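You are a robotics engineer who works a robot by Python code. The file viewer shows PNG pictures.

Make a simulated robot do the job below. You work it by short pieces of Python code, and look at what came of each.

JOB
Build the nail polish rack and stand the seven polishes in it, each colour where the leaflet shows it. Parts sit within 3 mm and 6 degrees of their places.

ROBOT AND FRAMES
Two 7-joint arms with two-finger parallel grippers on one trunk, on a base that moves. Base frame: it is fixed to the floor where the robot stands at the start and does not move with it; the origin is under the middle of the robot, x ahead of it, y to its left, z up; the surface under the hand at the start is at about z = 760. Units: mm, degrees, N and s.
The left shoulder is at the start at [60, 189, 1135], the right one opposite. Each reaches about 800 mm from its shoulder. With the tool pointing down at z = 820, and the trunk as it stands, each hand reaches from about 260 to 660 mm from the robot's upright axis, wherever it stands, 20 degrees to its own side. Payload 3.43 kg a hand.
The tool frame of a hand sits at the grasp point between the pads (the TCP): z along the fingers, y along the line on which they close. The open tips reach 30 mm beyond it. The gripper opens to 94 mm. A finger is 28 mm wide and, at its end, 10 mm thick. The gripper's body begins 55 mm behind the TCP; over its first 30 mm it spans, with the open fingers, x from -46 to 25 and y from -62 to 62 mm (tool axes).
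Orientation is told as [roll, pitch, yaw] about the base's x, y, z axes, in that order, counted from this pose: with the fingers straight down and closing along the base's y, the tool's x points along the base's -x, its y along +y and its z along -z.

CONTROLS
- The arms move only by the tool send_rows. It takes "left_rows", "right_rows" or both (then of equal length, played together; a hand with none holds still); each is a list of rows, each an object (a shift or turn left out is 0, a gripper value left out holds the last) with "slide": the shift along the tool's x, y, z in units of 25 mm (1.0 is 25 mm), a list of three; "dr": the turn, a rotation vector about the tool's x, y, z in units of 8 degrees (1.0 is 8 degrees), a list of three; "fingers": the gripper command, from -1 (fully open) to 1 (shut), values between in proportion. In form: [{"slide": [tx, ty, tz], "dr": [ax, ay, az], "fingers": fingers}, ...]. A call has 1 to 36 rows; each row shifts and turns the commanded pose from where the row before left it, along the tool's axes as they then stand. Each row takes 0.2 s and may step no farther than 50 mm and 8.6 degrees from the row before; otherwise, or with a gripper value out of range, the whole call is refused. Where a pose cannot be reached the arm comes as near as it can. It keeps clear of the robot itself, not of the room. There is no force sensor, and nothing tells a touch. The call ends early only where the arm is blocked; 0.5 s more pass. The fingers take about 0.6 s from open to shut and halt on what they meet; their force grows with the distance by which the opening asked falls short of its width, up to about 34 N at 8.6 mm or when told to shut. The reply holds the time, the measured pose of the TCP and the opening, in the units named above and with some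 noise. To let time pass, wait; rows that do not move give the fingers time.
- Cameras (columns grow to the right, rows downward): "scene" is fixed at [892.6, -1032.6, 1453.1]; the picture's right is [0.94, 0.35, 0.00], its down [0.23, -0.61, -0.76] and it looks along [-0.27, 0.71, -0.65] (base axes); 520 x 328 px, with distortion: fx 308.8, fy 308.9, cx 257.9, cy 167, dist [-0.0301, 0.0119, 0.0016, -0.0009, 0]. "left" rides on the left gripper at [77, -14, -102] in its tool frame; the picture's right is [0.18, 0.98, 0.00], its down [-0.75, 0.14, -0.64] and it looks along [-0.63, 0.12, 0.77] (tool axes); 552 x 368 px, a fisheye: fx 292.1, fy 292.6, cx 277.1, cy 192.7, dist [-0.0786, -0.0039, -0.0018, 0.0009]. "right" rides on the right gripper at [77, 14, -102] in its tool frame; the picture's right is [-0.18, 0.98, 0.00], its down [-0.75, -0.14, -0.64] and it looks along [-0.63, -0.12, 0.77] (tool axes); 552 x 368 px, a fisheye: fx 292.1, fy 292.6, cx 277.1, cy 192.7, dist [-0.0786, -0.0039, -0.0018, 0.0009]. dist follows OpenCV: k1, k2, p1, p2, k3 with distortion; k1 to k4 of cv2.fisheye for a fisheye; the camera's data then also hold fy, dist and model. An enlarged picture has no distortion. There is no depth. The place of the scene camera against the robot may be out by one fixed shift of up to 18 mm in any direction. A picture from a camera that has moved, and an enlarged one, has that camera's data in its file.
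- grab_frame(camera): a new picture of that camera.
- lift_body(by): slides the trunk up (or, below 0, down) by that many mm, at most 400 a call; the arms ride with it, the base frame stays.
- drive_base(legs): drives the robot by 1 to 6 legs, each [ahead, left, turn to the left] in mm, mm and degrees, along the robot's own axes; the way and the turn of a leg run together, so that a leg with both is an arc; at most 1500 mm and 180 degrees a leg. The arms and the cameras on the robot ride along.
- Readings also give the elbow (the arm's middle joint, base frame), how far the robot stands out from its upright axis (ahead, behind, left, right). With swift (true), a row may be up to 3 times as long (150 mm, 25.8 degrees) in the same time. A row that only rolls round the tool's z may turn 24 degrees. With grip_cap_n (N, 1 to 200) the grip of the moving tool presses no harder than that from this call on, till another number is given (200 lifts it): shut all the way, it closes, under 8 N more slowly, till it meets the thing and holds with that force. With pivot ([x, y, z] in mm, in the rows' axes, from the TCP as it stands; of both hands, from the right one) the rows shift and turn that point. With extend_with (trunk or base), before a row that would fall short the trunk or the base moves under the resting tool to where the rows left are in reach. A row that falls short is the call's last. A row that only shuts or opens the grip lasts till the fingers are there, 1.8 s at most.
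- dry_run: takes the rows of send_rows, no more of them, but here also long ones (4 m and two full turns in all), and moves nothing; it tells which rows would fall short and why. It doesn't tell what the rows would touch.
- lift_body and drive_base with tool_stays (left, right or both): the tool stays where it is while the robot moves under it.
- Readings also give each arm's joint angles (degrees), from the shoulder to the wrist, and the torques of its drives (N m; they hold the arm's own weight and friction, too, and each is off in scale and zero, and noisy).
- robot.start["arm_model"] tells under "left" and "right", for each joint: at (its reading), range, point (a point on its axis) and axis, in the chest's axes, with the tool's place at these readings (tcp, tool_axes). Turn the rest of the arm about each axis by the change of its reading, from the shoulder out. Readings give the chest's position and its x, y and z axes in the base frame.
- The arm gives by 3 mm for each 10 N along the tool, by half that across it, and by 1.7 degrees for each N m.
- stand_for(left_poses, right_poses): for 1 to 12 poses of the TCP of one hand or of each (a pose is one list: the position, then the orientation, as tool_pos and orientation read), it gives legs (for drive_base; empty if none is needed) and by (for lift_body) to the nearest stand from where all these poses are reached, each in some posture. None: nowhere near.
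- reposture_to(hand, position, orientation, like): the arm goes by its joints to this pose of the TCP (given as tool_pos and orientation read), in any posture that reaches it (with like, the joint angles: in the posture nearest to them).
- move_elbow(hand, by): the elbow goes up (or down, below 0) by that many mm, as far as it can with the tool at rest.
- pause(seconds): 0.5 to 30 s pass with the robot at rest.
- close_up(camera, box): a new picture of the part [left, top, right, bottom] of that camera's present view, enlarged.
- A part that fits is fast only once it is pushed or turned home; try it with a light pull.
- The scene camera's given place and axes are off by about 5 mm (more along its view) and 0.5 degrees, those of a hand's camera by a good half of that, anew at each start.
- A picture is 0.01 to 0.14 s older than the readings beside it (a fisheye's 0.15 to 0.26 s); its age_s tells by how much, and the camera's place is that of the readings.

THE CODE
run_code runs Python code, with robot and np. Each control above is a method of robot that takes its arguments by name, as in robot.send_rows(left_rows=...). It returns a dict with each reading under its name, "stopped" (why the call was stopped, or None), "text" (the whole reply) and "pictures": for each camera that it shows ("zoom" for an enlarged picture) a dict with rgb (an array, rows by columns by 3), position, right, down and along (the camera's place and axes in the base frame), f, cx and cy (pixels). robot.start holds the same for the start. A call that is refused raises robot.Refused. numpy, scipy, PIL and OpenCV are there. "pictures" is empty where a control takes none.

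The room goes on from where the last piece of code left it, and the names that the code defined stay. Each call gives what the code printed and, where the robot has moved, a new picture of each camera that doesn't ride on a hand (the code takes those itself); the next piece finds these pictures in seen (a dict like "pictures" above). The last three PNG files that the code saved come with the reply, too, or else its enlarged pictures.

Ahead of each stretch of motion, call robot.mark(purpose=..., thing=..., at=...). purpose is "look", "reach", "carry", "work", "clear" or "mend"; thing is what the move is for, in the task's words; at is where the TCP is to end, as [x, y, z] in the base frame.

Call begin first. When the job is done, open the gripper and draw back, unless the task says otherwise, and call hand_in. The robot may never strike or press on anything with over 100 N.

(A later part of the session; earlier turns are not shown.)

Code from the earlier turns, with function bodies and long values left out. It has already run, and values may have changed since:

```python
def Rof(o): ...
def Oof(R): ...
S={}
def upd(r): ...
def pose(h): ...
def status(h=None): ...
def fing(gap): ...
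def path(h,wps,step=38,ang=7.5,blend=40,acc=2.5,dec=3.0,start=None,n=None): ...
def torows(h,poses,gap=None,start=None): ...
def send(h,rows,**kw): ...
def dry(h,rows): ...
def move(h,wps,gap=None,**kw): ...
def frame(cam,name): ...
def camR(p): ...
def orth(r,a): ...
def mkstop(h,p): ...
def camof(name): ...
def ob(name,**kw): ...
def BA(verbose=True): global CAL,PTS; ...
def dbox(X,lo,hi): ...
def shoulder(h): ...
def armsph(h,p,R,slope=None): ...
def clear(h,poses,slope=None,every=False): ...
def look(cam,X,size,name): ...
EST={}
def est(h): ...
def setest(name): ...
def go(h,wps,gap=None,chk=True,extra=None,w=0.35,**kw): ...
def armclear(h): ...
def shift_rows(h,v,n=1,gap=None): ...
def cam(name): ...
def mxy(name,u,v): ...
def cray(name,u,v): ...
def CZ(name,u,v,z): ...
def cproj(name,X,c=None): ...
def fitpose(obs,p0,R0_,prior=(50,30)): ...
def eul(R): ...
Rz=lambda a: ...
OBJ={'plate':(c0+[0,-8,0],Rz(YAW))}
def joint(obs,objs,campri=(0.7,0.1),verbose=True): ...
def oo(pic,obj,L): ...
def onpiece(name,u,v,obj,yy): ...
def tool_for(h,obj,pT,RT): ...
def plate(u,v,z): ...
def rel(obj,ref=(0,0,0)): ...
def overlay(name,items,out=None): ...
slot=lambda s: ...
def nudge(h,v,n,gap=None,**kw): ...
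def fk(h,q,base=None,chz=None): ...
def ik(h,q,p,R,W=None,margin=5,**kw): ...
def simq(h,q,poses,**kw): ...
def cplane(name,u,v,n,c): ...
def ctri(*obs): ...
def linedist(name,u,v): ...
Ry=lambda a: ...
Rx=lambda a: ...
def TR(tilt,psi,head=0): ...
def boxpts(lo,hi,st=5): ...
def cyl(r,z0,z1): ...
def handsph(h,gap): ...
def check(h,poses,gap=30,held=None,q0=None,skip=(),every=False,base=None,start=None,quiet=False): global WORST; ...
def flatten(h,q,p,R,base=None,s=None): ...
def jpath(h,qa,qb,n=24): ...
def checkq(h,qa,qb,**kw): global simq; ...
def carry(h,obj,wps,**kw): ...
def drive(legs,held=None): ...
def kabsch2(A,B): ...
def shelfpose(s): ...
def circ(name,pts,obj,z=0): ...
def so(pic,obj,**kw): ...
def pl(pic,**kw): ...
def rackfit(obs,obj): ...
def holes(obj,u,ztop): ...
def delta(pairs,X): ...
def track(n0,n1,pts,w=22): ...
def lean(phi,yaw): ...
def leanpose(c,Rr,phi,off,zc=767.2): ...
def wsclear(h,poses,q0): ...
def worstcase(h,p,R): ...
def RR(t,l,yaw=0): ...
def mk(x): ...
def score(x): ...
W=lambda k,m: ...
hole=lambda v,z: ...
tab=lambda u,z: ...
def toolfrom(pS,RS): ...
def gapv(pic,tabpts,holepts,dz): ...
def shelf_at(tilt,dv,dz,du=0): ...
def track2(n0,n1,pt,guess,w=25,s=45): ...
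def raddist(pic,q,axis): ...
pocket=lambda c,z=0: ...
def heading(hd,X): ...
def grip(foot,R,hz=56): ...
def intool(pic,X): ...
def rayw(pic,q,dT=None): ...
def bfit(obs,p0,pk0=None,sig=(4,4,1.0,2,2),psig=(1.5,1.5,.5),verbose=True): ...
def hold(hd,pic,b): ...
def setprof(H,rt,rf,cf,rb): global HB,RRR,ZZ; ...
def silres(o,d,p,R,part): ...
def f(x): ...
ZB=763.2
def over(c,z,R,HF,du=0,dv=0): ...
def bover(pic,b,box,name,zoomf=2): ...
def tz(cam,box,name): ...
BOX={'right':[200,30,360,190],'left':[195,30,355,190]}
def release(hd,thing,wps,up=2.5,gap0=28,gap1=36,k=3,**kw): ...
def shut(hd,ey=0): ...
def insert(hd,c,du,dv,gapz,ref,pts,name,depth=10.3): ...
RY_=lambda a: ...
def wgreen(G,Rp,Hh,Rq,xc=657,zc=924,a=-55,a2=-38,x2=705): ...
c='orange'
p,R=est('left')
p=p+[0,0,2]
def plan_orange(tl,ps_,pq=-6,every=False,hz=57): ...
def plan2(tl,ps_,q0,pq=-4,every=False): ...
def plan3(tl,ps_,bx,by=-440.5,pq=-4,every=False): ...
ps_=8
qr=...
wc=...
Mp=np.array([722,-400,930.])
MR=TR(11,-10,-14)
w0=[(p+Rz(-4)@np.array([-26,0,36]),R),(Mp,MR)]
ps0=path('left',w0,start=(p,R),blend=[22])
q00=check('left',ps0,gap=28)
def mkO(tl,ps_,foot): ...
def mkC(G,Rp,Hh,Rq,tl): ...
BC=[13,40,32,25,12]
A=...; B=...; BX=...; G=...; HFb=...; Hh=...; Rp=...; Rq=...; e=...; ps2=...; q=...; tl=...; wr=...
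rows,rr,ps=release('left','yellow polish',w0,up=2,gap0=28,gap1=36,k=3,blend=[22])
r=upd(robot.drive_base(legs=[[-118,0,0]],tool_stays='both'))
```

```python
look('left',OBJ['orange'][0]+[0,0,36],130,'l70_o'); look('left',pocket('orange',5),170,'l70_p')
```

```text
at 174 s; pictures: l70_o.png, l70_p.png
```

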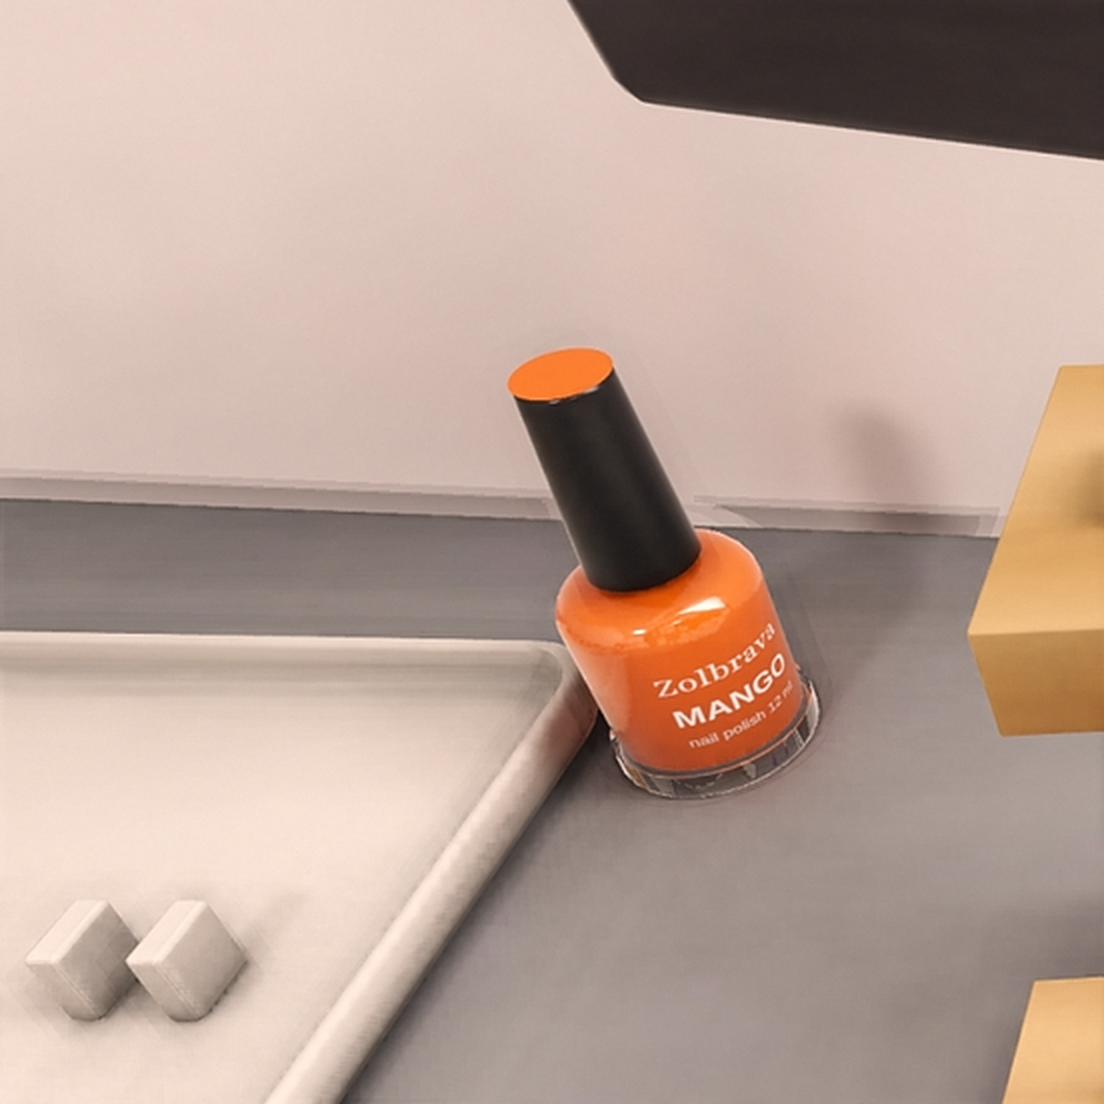

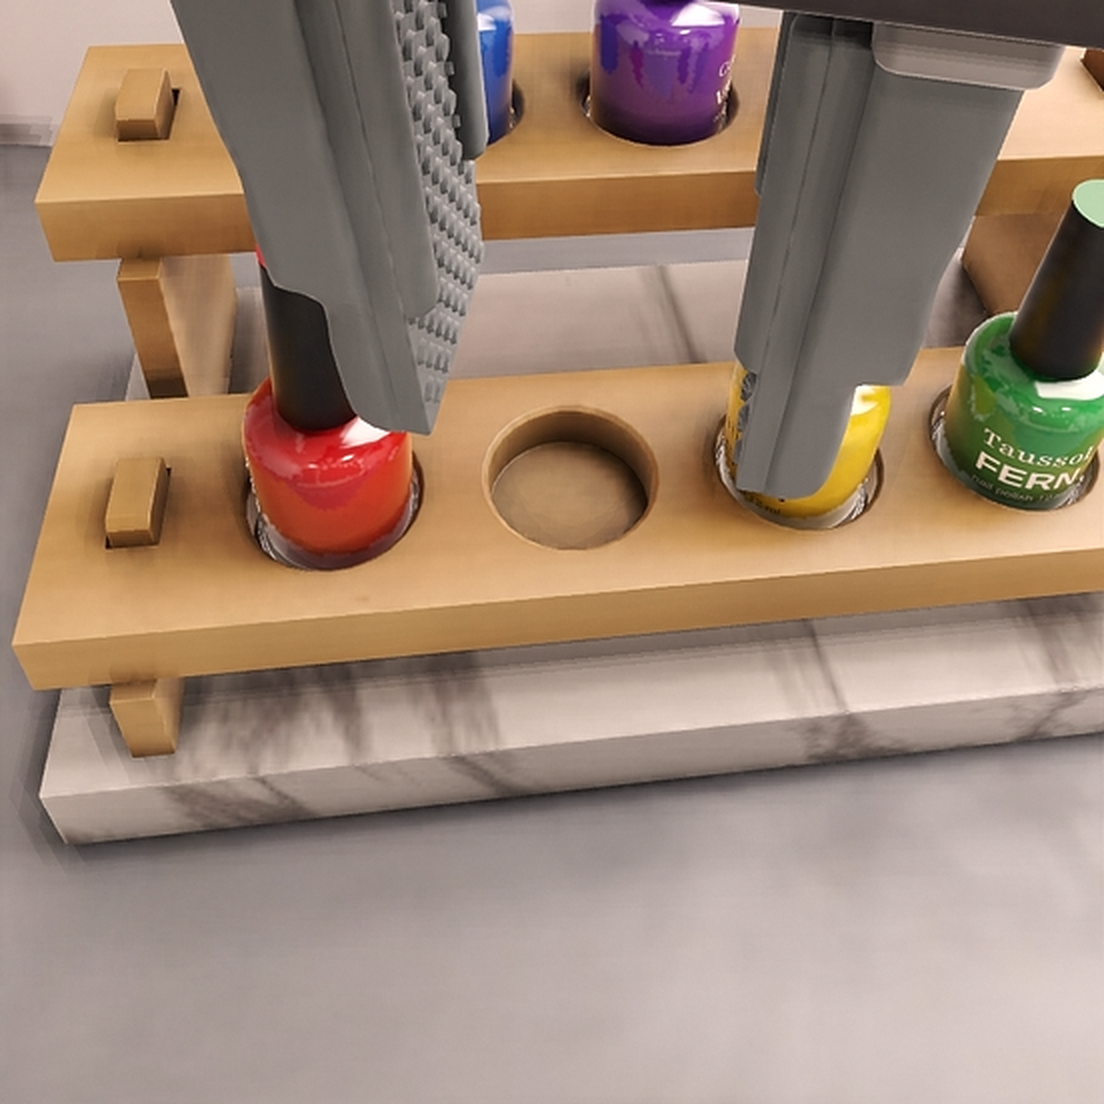

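```python
print('pocket by hand cam',circ('l70_p',[(481,480),(505,423),(570,401),(632,420),(661,475),(640,525),(578,551),(510,530)],'sh4',0.5),'expected (0,23.3)')
print('cap top',ctri(('l70_o',561,375),('s68_o',499,174)))
b=bfit({'l70_o':dict(foot=[(612,748),(822,712),(690,799),(640,788),(780,771)],body=[(556,610),(757,562)],top=[(507,385),(614,362),(575,348),(550,402)]),'s68_o':dict(foot=[(315,530),(522,552)],body=[(350,385),(548,410)],top=[(452,171),(546,177)])},OBJ[c][0],sig=(4,4,.7,.05,.05))
HFo,_=hold('left','l70_o',b); p,R=est('left'); foot=p+R@HFo; print('foot in the commanded frame',foot)
OBJ[c]=(np.array([foot[0],foot[1],ZB]),np.eye(3)); tl=24
Rp,G,A,wr=mkO(tl,8,OBJ[c][0]); ps=path('left',wr+[(G,Rp)],start=(p,R),blend=[45,45,20]); q=check('left',ps,gap=36,every=True); print(dry('left',torows('left',ps,start=(p,R))))
```

```text
pocket by hand cam (array([ 1.5, 22.7]), np.float64(17.82)) expected (0,23.3)
cap top (array([ 882. , -197.8,  836. ]), [0.4, 0.4])
res [('l70_o', 'foot', np.float64(-0.37)), ('l70_o', 'foot', np.float64(0.51)), ('l70_o', 'body', np.float64(0.39)), ('s68_o', 'body', np.float64(0.35))] rms 0.24
foot [ 882.18 -201.21  764.51] tilt about x,y [-0.02 -0.  ] cam {'left': array([ 4.3 , -0.24, -1.76])}
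foot in the commanded frame [ 877.6 -200.8  766.7]
0 [ 722.  -392.7  929.7] q [-16.  44.  19.  71.  -1.  35.   7.] err 0.1 slope 44 {'red': 25}
1 [ 719.4 -373.1  923.8] q [-14.  42.  21.  74.  -1.  31.   6.] err 0.0 slope 46 {'red': 18}
2 [ 715.5 -340.5  914. ] q [-10.  39.  24.  78.  -2.  24.   4.] err 0.1 slope 51 {'red': 24}
3 [ 716.4 -308.3  902.5] q [-7. 38. 26. 80. -1. 18.  1.] err 0.0 slope 54 {'red': 25}
4 [ 723.4 -277.4  889.4] q [-3. 40. 27. 79. -2. 14.  2.] err 0.0 slope 56 {}
5 [ 735.1 -248.3  875.5] q [ 0. 43. 28. 77. -2. 11.  3.] err 0.0 slope 57 {}
6 [ 756.3 -224.5  864. ] q [ 2. 47. 26. 72. -4. 11.  6.] err 0.0 slope 56 {}
7 [ 787.9 -213.6  858.5] q [ 3. 55. 22. 63. -4. 16.  6.] err 0.2 slope 50 {}
8 [ 821.6 -208.7  854.5] q [ 3. 64. 16. 53. -5. 23.  9.] err 0.0 slope 43 {}
9 [ 848.5 -204.8  845.8] q [ 3. 74. 10. 42. -4. 30.  7.] err 0.0 slope 36 {'orange': 11}
10 [ 864.3 -202.6  839.6] q [ 4. 82.  4. 34. -3. 36.  6.] err 0.3 slope 30 {'orange': 7}
11 [ 869.6 -201.9  837.5] q [ 4. 86.  1. 29. -3. 39.  6.] err 0.0 slope 27 {'orange': 5}
rows 12 max err 0.3 end q [ 4. 86.  1. 29. -3. 39.  6.] slope 27 | near: {'wallshelf': (36, 8), 'a': (38, 4), 'sh4': (37, 5), 'sh3': (36, 11), 'yellow': (43, 0), 'orange': (5, 11), 'red': (18, 1), 'tray': (33, 11), 'leaflet': (37, 2)}
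every row is in reach
at 174 s; pictures: scene
```

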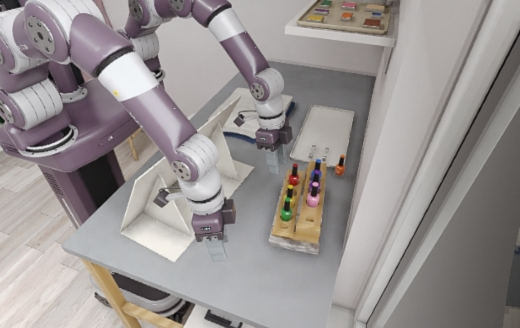

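```python
OBJ[c]=(np.array([880.5,-199.5,ZB]),np.eye(3)); Rp,G,A,wr=mkO(tl,8,OBJ[c][0]); A=G+Rz(8)@np.array([-36,0,13]); wr[-1]=(A,Rp)
ps=path('left',wr,start=(p,R),blend=[45,45]); q=check('left',ps,gap=36); assert WORST['wallshelf'][0]>=28
robot.mark(purpose='reach',thing='orange polish',at=[float(v) for v in G])
go('left',wr,gap=36,blend=[45,45],extra=[{}]); check('left',[pose('left')],gap=36)
look('left',OBJ[c][0]+[0,0,42],130,'l71'); look('scene',OBJ[c][0]+[-15,0,45],200,'s71')
```

```text
rows 11 max err 0.2 end q [ 3. 69. 13. 47. -4. 27.  7.] slope 39 | near: {'wallshelf': (38, 8), 'a': (38, 4), 'sh4': (37, 5), 'sh3': (42, 5), 'yellow': (43, 0), 'orange': (20, 10), 'red': (18, 1), 'leaflet': (37, 2)}
reading - aim [-0.39 -0.06 -0.27] [ 0.21 -0.17 -0.02] rows 11
t 176.6 stopped None base [155.1, -441.8, 0.2] chest [161.6, -443.1, 1134.2]
left [836.4, -205.7, 850.2] [0.2, -24.2, 7.9] gap 35.8 q [3.9, 65.6, 15.0, 50.4, -4.3, 24.8, 7.5] elbow [526.3, -231.4, 1191.1] tau [1.02, -23.34, -10.28, -4.72, -0.06, -0.49, 0.33]
forearm slope 41.0
rows 1 max err 0.0 end q [ 3. 69. 13. 47. -4. 27.  8.] slope 39 | near: {'wallshelf': (40, 0), 'sh3': (44, 0), 'orange': (20, 0)}
at 177 s; pictures: scene, l71.png, s71.png
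```

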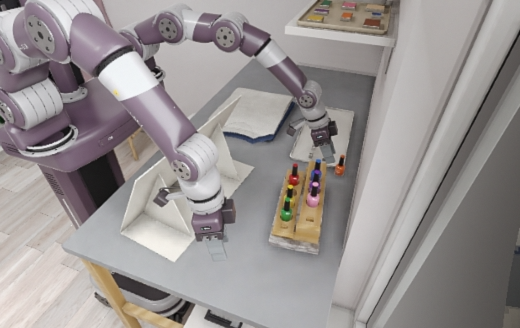

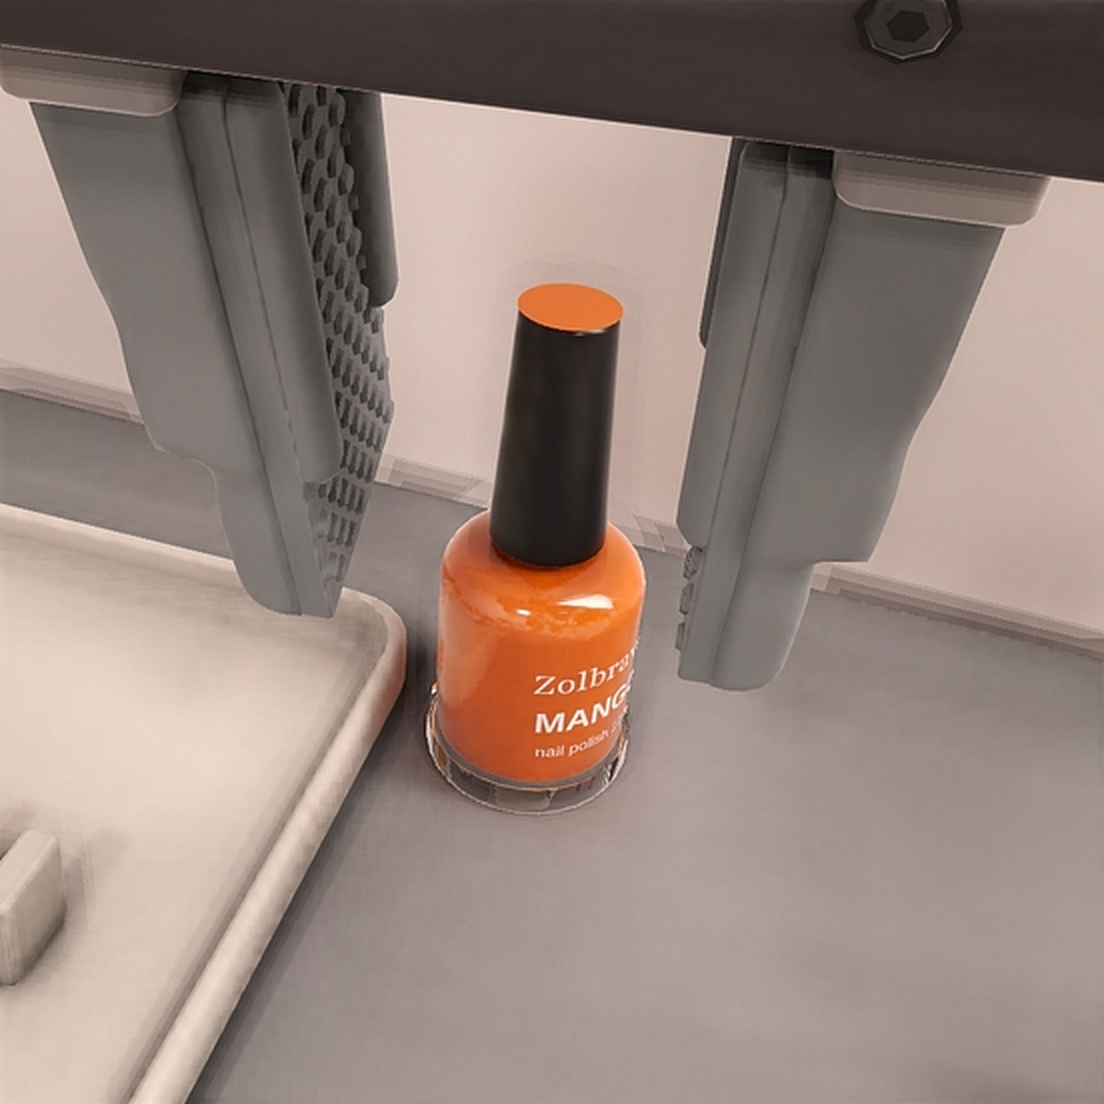

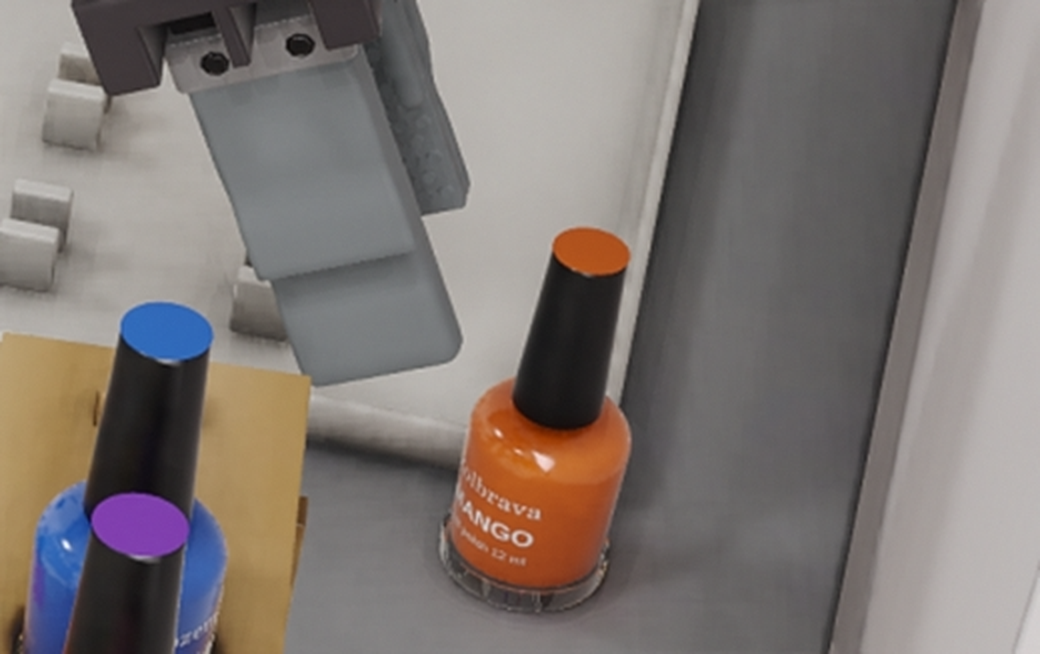

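```python
print('cap top',ctri(('l71',571,307),('s71',591,251)))
b=bfit({'l71':dict(foot=[(424,735),(628,748),(530,815),(458,791),(598,795)],body=[(439,590),(646,590)],top=[(518,305),(624,312),(571,283),(572,333)]),'s71':dict(foot=[(438,545),(610,562)],body=[(468,430),(632,445)],top=[(552,249),(630,254)])},OBJ[c][0],sig=(4,4,.7,.05,.05))
HFo,_=hold('left','l71',b); p,R=est('left'); foot=p+R@HFo; print('foot in the commanded frame',foot)
G=grip([foot[0],foot[1],min(foot[2],764.5)],R,55.5); OBJ[c]=(foot,np.eye(3)); print(G)
assert np.linalg.norm(foot[:2]-[881,-199])<5
ps=path('left',[(G,R)],start=(p,R),step=20); check('left',ps,gap=36)
robot.mark(purpose='reach',thing='orange polish',at=[float(v) for v in G])
go('left',[(G,R)],gap=36,step=20,extra=[{}])
look('left',OBJ[c][0]+[0,0,42],110,'l72'); look('scene',OBJ[c][0]+[-5,0,45],170,'s72')
```

```text
cap top (array([ 881.9, -198.9,  836.2]), [0.3, 0.3])
res [('l71', 'top', np.float64(0.49)), ('s71', 'body', np.float64(0.38))] rms 0.23
foot [ 882.27 -199.51  763.39] tilt about x,y [ 0.02 -0.  ] cam {'left': array([ 1.98, -0.19, -0.28])}
foot in the commanded frame [ 880.  -199.5  764. ]
[ 871.9 -200.7  837.8]
rows 5 max err 0.2 end q [ 4. 88.  0. 28. -3. 40.  6.] slope 26 | near: {'wallshelf': (41, 0), 'wall': (44, 4), 'sh3': (37, 4), 'orange': (4, 4), 'tray': (34, 4), 'leaflet': (42, 4)}
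reading - aim [ 0.69 -0.5  -0.46] [ 0.14 -0.11 -0.01] rows 5
t 178.2 stopped None base [155.1, -441.8, 0.2] chest [161.9, -443.1, 1134.2]
left [872.6, -201.2, 837.3] [0.2, -24.2, 7.9] gap 35.8 q [4.0, 81.9, 4.5, 33.8, -3.0, 35.7, 5.9] elbow [535.5, -233.0, 1133.4] tau [0.81, -25.48, -10.17, -5.02, -0.02, -0.61, 0.29]
forearm slope 30.2
at 178 s; pictures: scene, l72.png, s72.png
```

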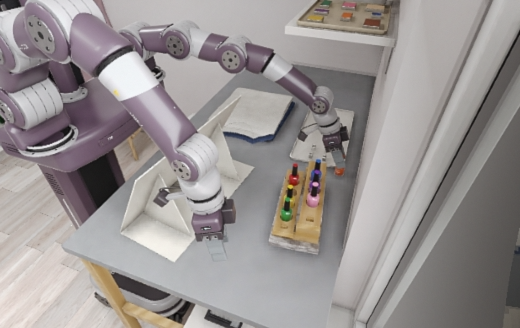

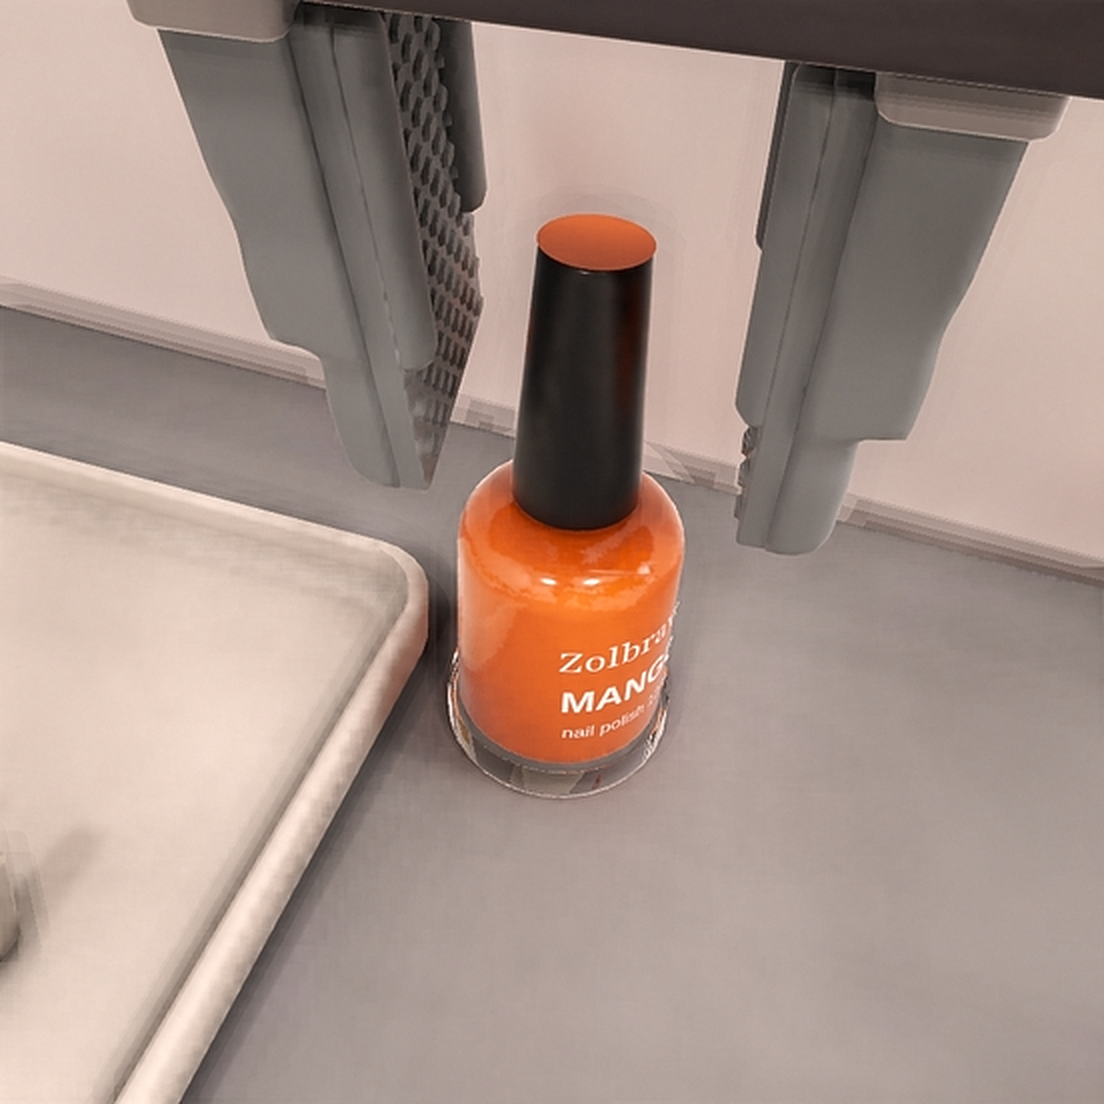

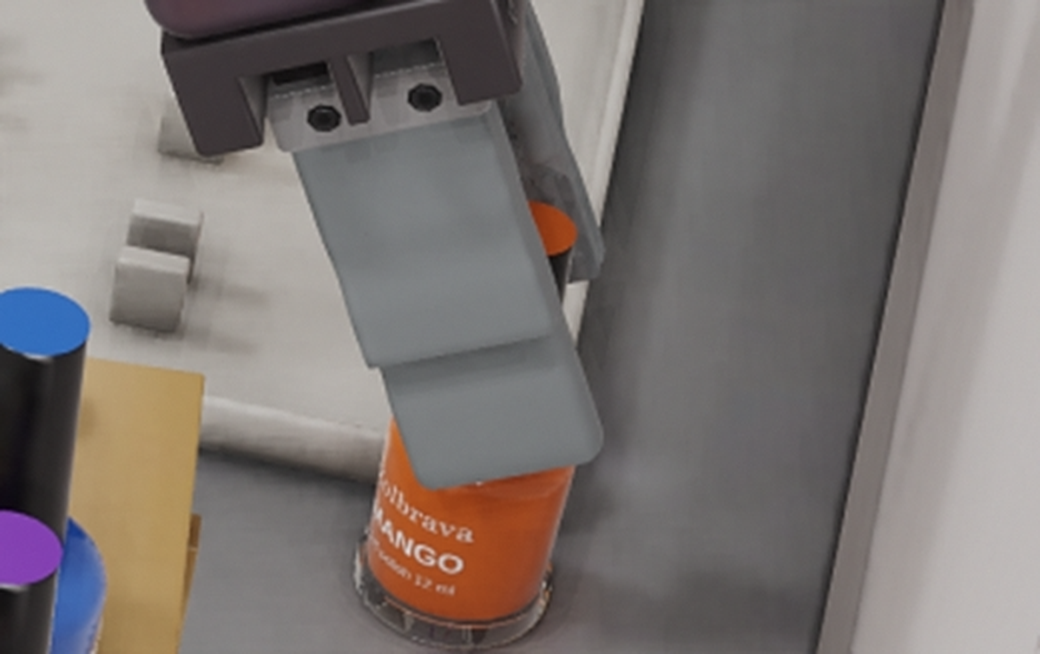

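```python
b=bfit({'l72':dict(foot=[(448,712),(669,722),(560,798),(485,773),(635,776)],body=[(457,540),(686,545)],top=[(536,239),(657,245),(597,213),(597,271)]),'s72':dict(foot=[(354,575),(553,595)],top=[(577,232)])},np.array([882.2,-199.4,ZB]),sig=(2,2,.7,.05,.05))
HF,HA=hold('left','l72',b); print(HF,HA,'grip point',HF+56*HA,'cap top',HF+73*HA); ey=(HF+56*HA)[1]; xt=(HF+73*HA)[0]
p,R=est('left'); fwd=float(np.clip((-4.5-xt)/0.91,0,4.5)); dv=Rz(8)@np.array([fwd,0,0])+R@np.array([0,ey,0]); print('dv',dv)
assert abs(ey)<3
foot=p+R@HF
r=send('left',shift_rows('left',dv,1,gap=26)+[{'fingers':1.0}]*2,grip_cap_n=22); status('left'); assert 13<S['left_finger_gap']<17.5
p,R=est('left'); HF=R.T@(foot-p); HF[1]=0; OBJ[c]=(p+R@HF,np.eye(3)); G=p.copy()
Rq=Rz(-13)@R; Hh=over(c,4.5,Rq,HF,0,-0.8)
robot.mark(purpose='carry',thing='orange polish',at=[float(v) for v in Hh])
carry('left',c,[(p+[-3,-3,17],R)],n=2,extra=[{}])
tz('left',[195,10,365,180],'l73'); look('scene',OBJ[c][0]+[-5,0,35],170,'s73')
```

```text
res [] rms 0.13
foot [ 882.21 -199.56  763.46] tilt about x,y [-0.01 -0.  ] cam {'left': array([ 0.71, -0.57, -1.15])}
[22.5  1.5 70.3] [-0.4  0.  -0.9] grip point [-0.5  1.7 19.3] cap top [-7.5  1.7  3.8]
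dv [3.  2.1 0. ]
t 179.7 stopped None base [155.1, -441.8, 0.2] chest [161.7, -442.9, 1134.2]
left [876.0, -199.7, 838.8] [0.3, -23.8, 7.8] gap 14.6 q [4.1, 84.5, 2.4, 31.1, -2.8, 38.2, 5.5] elbow [536.0, -232.7, 1123.7] tau [0.81, -24.25, -10.22, -5.42, 0.1, -0.49, 0.25]
reading - aim [-0.96 -1.76 -0.1 ] [ 0.12  0.34 -0.07] rows 2
t 180.5 stopped None base [155.1, -441.8, 0.2] chest [161.9, -443.1, 1134.2]
left [871.2, -203.5, 854.5] [0.3, -23.8, 7.8] gap 14.6 q [3.9, 78.5, 5.2, 36.0, -3.0, 36.4, 6.0] elbow [533.5, -232.5, 1147.8] tau [1.15, -24.8, -10.76, -5.47, 0.06, -0.56, 0.22]
forearm slope 29.7
at 181 s; pictures: scene, l73.png, s73.png
```

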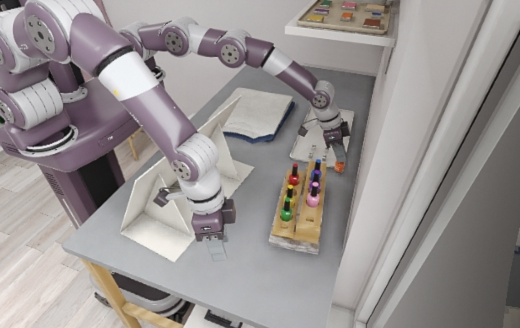

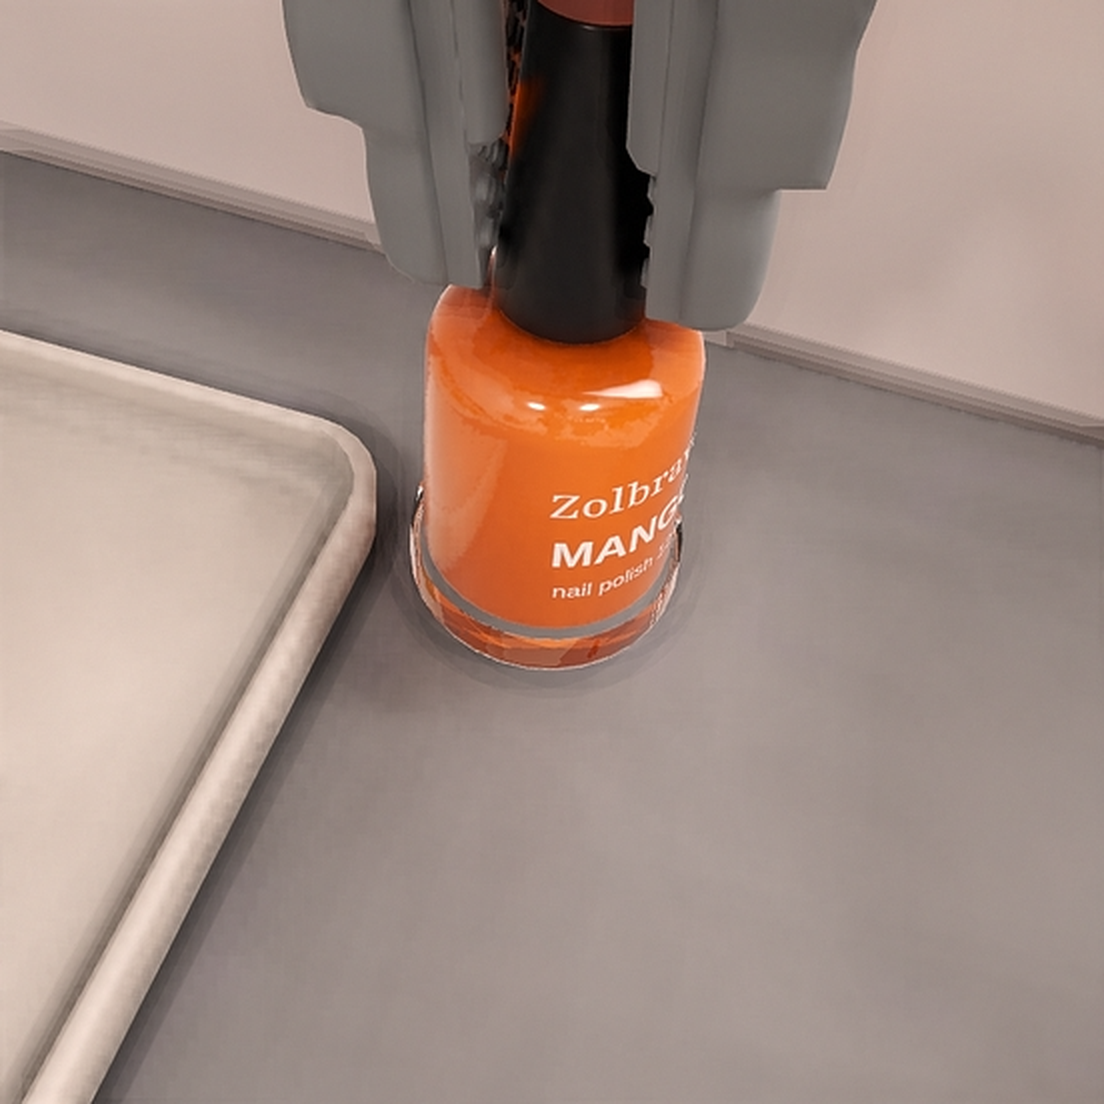

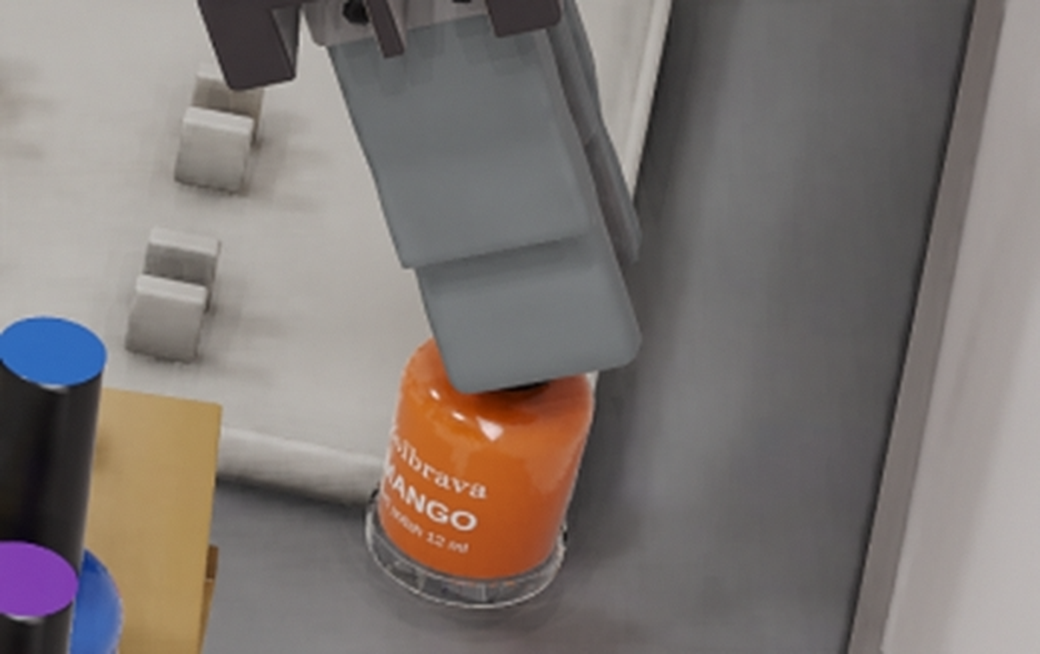

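```python
b=bfit({'l73':dict(foot=[(410,555),(682,570),(548,670),(455,638),(640,643)],body=[(424,355),(707,360)],top=[(605,26)]),'s73':dict(foot=[(366,530),(566,550)],body=[(400,390),(594,410)])},OBJ[c][0]+[1,0,0],sig=(3,3,1,1.5,1.5))
HF2,HA2=hold('left','l73',b); print(HF2,HA2,HF)
HF=(HF+HF2)/2; p,R=est('left'); OBJ[c]=(p+R@HF,np.eye(3)); Rq=Rz(-13)@R; Hh=over(c,4.5,Rq,HF,0,-0.8)
wc=[([770,-224,866],Rz(-5)@R),([703,-272,910],Rz(-11)@R),([704,-392,921],Rz(-22)@R),(Hh+[0,0,18],Rq),(Hh,Rq)]; BC=[40,32,24,12]
ps2=path('left',wc,start=(p,R),blend=BC,step=32); q2=check('left',ps2,gap=15,held=c,every=True); print(dry('left',torows('left',ps2,start=(p,R))))
```

```text
res [] rms 0.12
foot [ 878.46 -201.96  780.94] tilt about x,y [0.66 0.75] cam {'left': array([1.11, 0.28, 0.4 ])}
[24.8  0.  70.1] [-0.4 -0.  -0.9] [25.4  0.  69. ]
0 [ 865.8 -203.6  855.2] q [ 3. 80.  4. 35. -3. 37.  6.] err 0.1 slope 29 {'held-table': 18, 'held-tray': 10}
1 [ 847.8 -207.5  857.3] q [ 3. 71. 11. 44. -3. 31.  5.] err 0.0 slope 36 {'held-table': 20, 'held-tray': 13}
2 [ 817.8 -213.8  860.6] q [ 3. 61. 18. 54. -3. 23.  4.] err 0.0 slope 43 {'held-table': 23, 'held-tray': 19}
3 [ 788.3 -221.2  865.1] q [ 3. 53. 23. 63. -2. 17.  3.] err 0.3 slope 49 {'held-table': 28, 'held-tray': 27}
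4 [ 761.  -232.5  874.1] q [ 2. 46. 26. 71. -1. 12.  1.] err 0.1 slope 54 {}
5 [ 737.5 -247.3  887.3] q [ 0. 40. 29. 77.  0.  9. -1.] err 0.0 slope 57 {}
6 [ 716.2 -264.4  901.5] q [-2. 34. 31. 83.  0.  8. -1.] err 0.0 slope 58 {'held-sh4': 26}
7 [ 704.3 -290.7  911.1] q [-5. 31. 32. 86. -1.  7.  1.] err 0.0 slope 59 {'leaflet': 22, 'held-sh4': 18}
8 [ 703.4 -321.3  914.5] q [-8. 31. 31. 86. -3.  8.  4.] err 0.0 slope 58 {'leaflet': 23, 'held-a': 27, 'held-sh4': 21}
9 [ 703.7 -352.   917.3] q [-12.  32.  31.  84.  -5.   9.   6.] err 0.0 slope 57 {'red': 29, 'leaflet': 25, 'held-sh4': 25, 'held-red': 21}
10 [ 706.9 -382.3  919.9] q [-15.  33.  30.  82.  -4.  11.   5.] err 0.0 slope 55 {'leaflet': 30, 'held-sh4': 28, 'held-red': 27}
11 [ 733.  -395.7  919.1] q [-17.  38.  27.  75. -11.  16.  17.] err 0.0 slope 51 {'red': 23, 'held-sh4': 24, 'held-yellow': 28, 'held-red': 17}
12 [ 758.1 -398.9  916.7] q [-17.  44.  25.  68. -14.  21.  23.] err 0.1 slope 46 {'yellow': 20, 'red': 19, 'held-sh4': 22, 'held-sh3': 25, 'held-yellow': 14, 'held-red': 13}
13 [ 764.  -399.6  904.3] q [-17.  47.  24.  66. -14.  21.  24.] err 0.3 slope 47 {'sh3': 21, 'yellow': 16, 'blue': 26, 'red': 17, 'held-sh4': 10, 'held-sh3': 19, 'held-yellow': 12, 'held-red': 14}
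14 [ 764.  -399.6  899.1] q [-17.  47.  25.  65. -14.  20.  24.] err 0.0 slope 47 {'sh3': 18, 'yellow': 16, 'blue': 26, 'red': 14, 'held-sh4': 5, 'held-sh3': 19, 'held-yellow': 12, 'held-red': 14}
rows 15 max err 0.3 end q [-17.  47.  25.  65. -14.  20.  24.] slope 47 | near: {'wallshelf': (34, 2), 'sh3': (18, 14), 'yellow': (16, 13), 'blue': (26, 14), 'red': (14, 14), 'purple': (30, 13), 'leaflet': (22, 7), 'held-table': (18, 0), 'held-a': (27, 8), 'held-sh4': (5, 14), 'held-sh3': (19, 13), 'held-plate': (42, 14), 'held-yellow': (12, 13), 'held-blue': (32, 13), 'held-red': (13, 12), 'held-purple': (33, 13), 'held-tray': (10, 0)}
every row is in reach
at 181 s; pictures: scene
```

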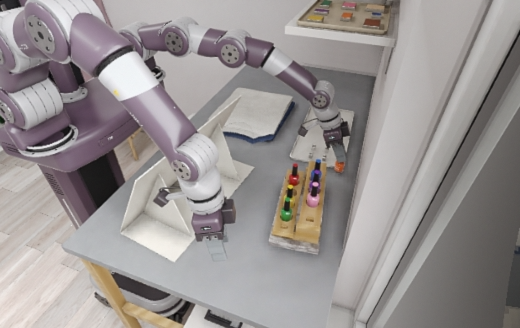

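```python
robot.mark(purpose='carry',thing='orange polish',at=[float(v) for v in Hh])
carry('left',c,wc,blend=BC,step=32,extra=[{}])
BOX['left']=[195,15,365,185]
tz('left',BOX['left'],'l74'); look('scene',pocket(c,8),110,'s74'); look('right',pocket(c,8),70,'r74')
```

```text
reading - aim [-0.11 -0.05  1.26] [ 0.1  -0.1  -0.04] rows 15
t 184.2 stopped None base [155.1, -441.8, 0.2] chest [161.8, -443.9, 1133.1]
left [763.9, -399.7, 900.4] [0.3, -24.1, -5.2] gap 14.6 q [-16.9, 44.7, 25.8, 67.6, -15.5, 18.9, 25.3] elbow [482.2, -331.9, 1267.1] tau [1.11, -21.03, -10.13, -4.91, 0.0, -0.48, 0.25]
forearm slope 48.1
at 184 s; pictures: scene, l74.png, s74.png, r74.png
```

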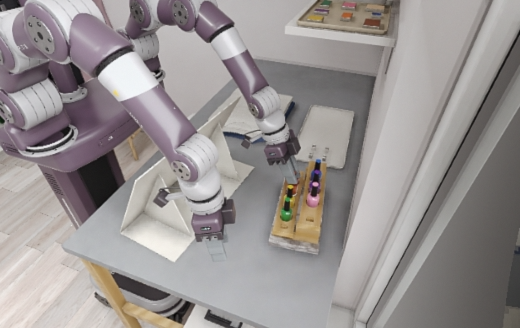

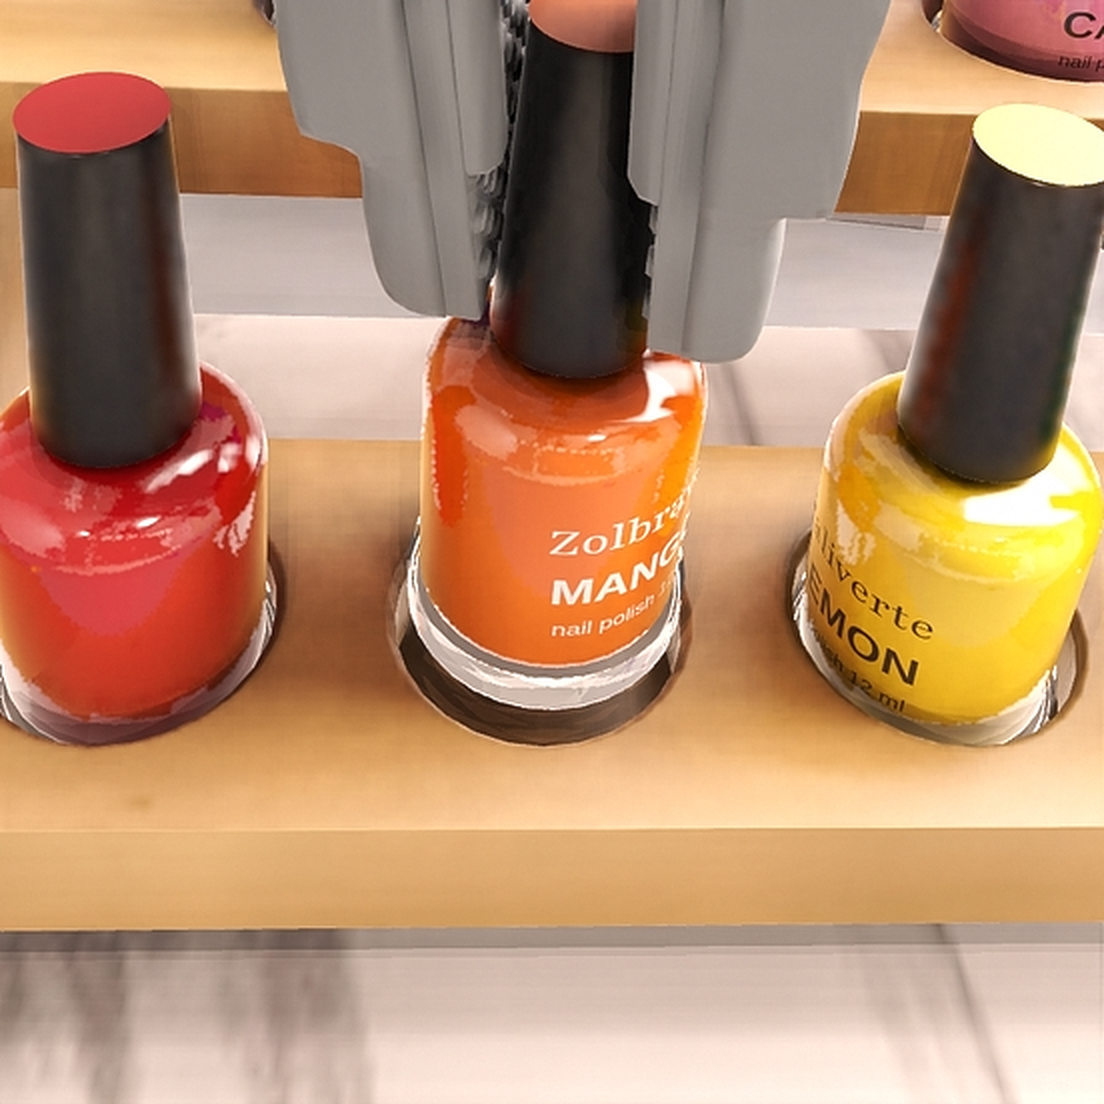

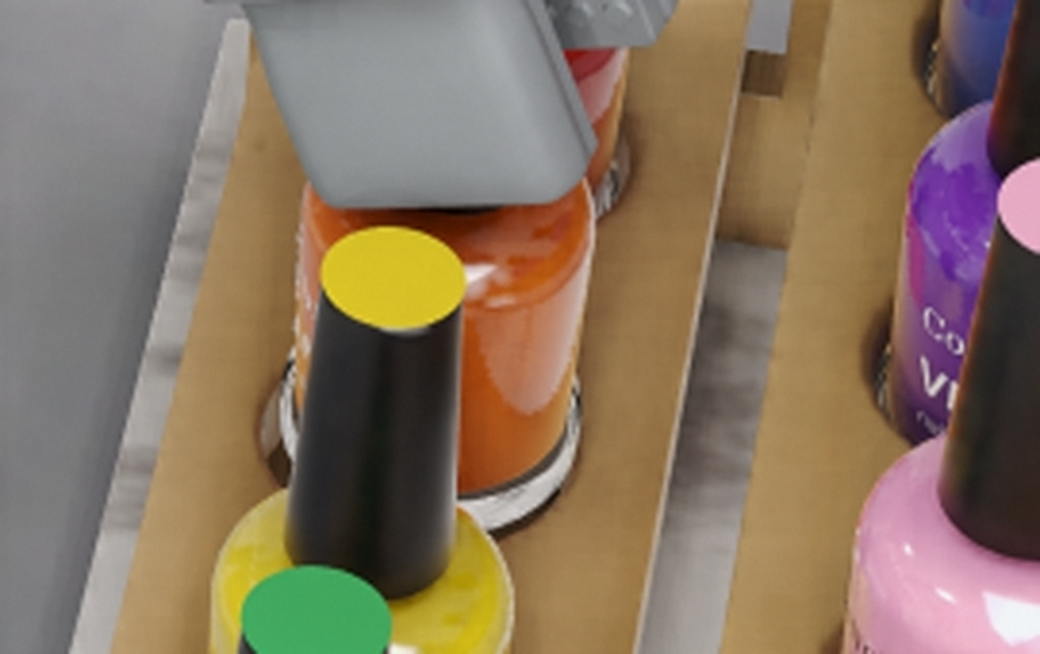

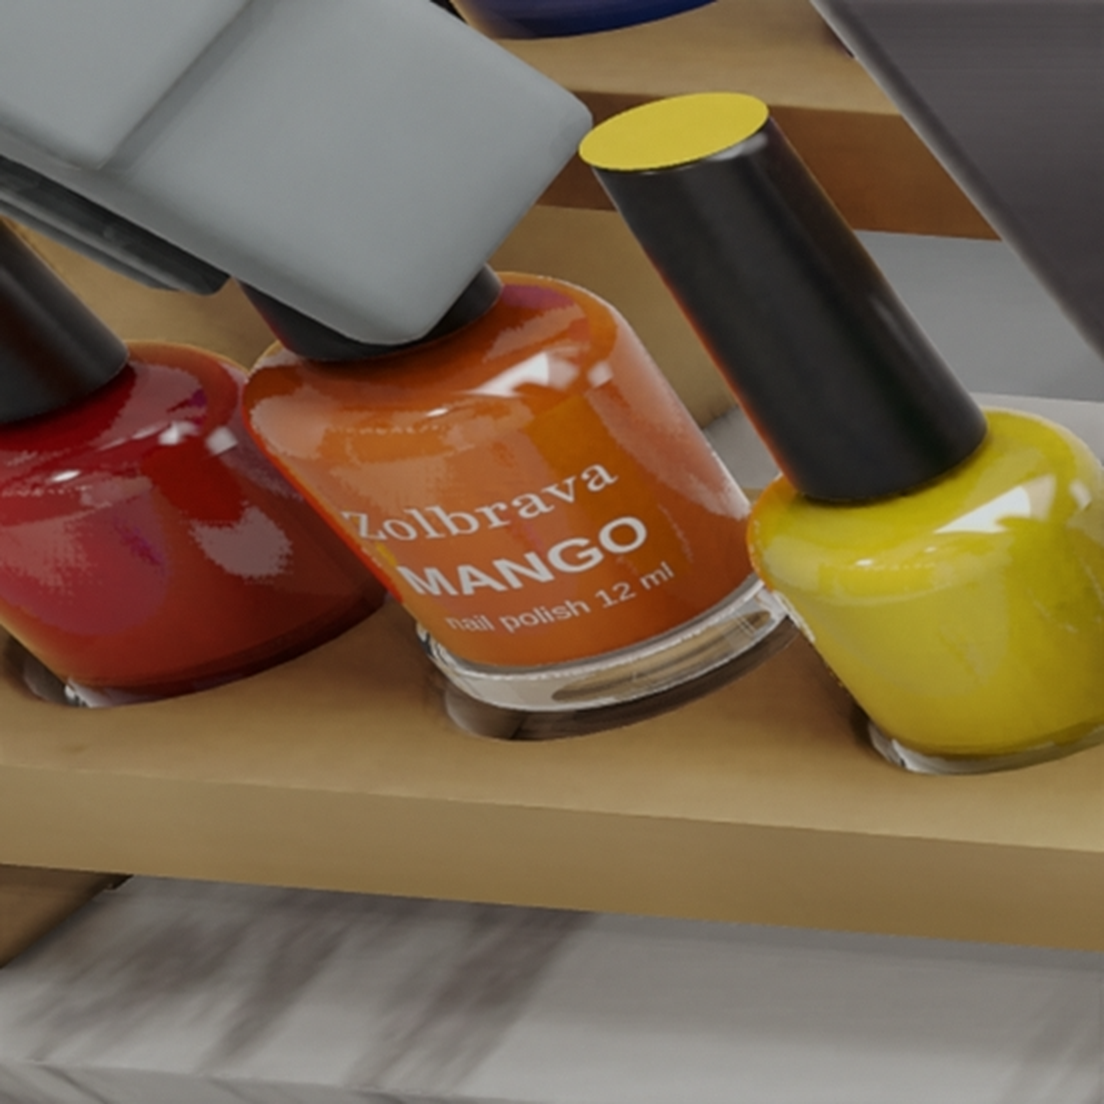

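```python
b=bfit({'l74':dict(foot=[(408,590),(681,605),(545,709),(455,678),(635,683),(420,640),(668,648)],body=[(424,385),(708,395)],top=[(527,12),(600,53)],rim=[(386,620),(693,620),(540,745),(445,717),(635,720)],lip=[(400,645),(415,685),(668,688)]),
 's74':dict(foot=[(279,410),(582,420),(490,531),(540,505),(570,468)],body=[(300,215),(597,225)],lip=[(263,440),(280,485)],rim=[(253,425)]),
 'r74':dict(foot=[(540,711),(460,692),(660,688),(750,645)],rim=[(470,736),(530,742),(640,722),(750,673)])},pocket(c,3.5),pocket(c),sig=(4,4,1,.7,.7))
bover('l74',b,(350,490,750,790),'o1'); bover('s74',b,(220,310,640,590),'o2'); print(hold('left','l74',b),HF,pocket(c))
```

```text
res [('l74', 'foot', np.float64(-0.41)), ('l74', 'lip', np.float64(0.56)), ('s74', 'foot', np.float64(0.35)), ('s74', 'body', np.float64(0.41))] rms 0.2
foot [ 770.67 -400.37  823.63] tilt about x,y [0.68 0.56] cam {'left': array([ 0.24,  0.31, -1.45]), 'right': array([ 0.29, -0.42, -0.27])}
pocket [ 769.5  -399.95  821.66] | foot - pocket (u,v,z) [ 1.11 -0.56  1.97] sd [0.16 0.16 0.15]
(array([24.7,  0.1, 70.9]), array([-0.4, -0. , -0.9])) [25.1  0.  69.5] [ 769.2 -399.1  820.9]
at 184 s; pictures: o1.png, o2.png
```

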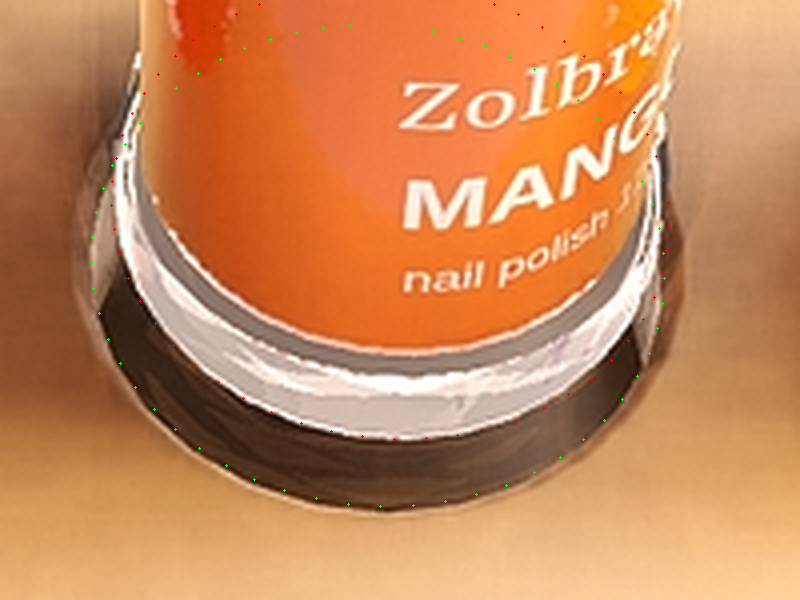

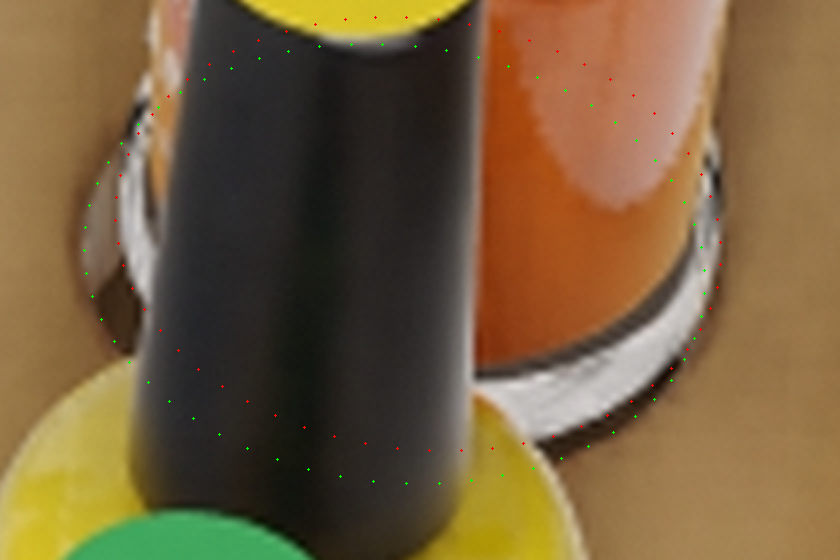

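```python
ok=insert('left',c,-1.2,0.55,2.0,'l74',[(600,585),(585,48)],'l75',depth=10.4)
```

```text
t 185.1 stopped None base [155.1, -441.8, 0.2] chest [161.8, -443.9, 1133.1]
left [760.7, -399.6, 891.4] [0.3, -24.1, -5.2] gap 14.6 q [-16.9, 45.2, 26.5, 67.5, -16.2, 17.9, 26.0] elbow [478.7, -331.2, 1263.9] tau [1.69, -21.76, -9.81, -4.69, -0.11, -0.52, 0.24]
in hand [(-0.0, -0.1, 1.0), (0.0, -0.0, 1.0)] tau2 change -0.7 z reading - aim -1.2
t 185.7 stopped None base [155.1, -441.8, 0.2] chest [161.7, -443.8, 1133.1]
left [762.5, -398.1, 887.7] [0.3, -24.1, -5.2] gap 14.6 q [-16.8, 45.7, 26.5, 67.1, -16.4, 17.6, 26.2] elbow [482.0, -332.8, 1258.6] tau [1.76, -19.42, -9.25, -4.46, 0.04, -0.45, 0.31]
in hand [(-0.0, -0.0, 1.0), (0.1, -0.1, 1.0)] tau2 change 2.3 z reading - aim 0.5
at 186 s; pictures: scene, l75a.png, l75b.png, l75s.png
```

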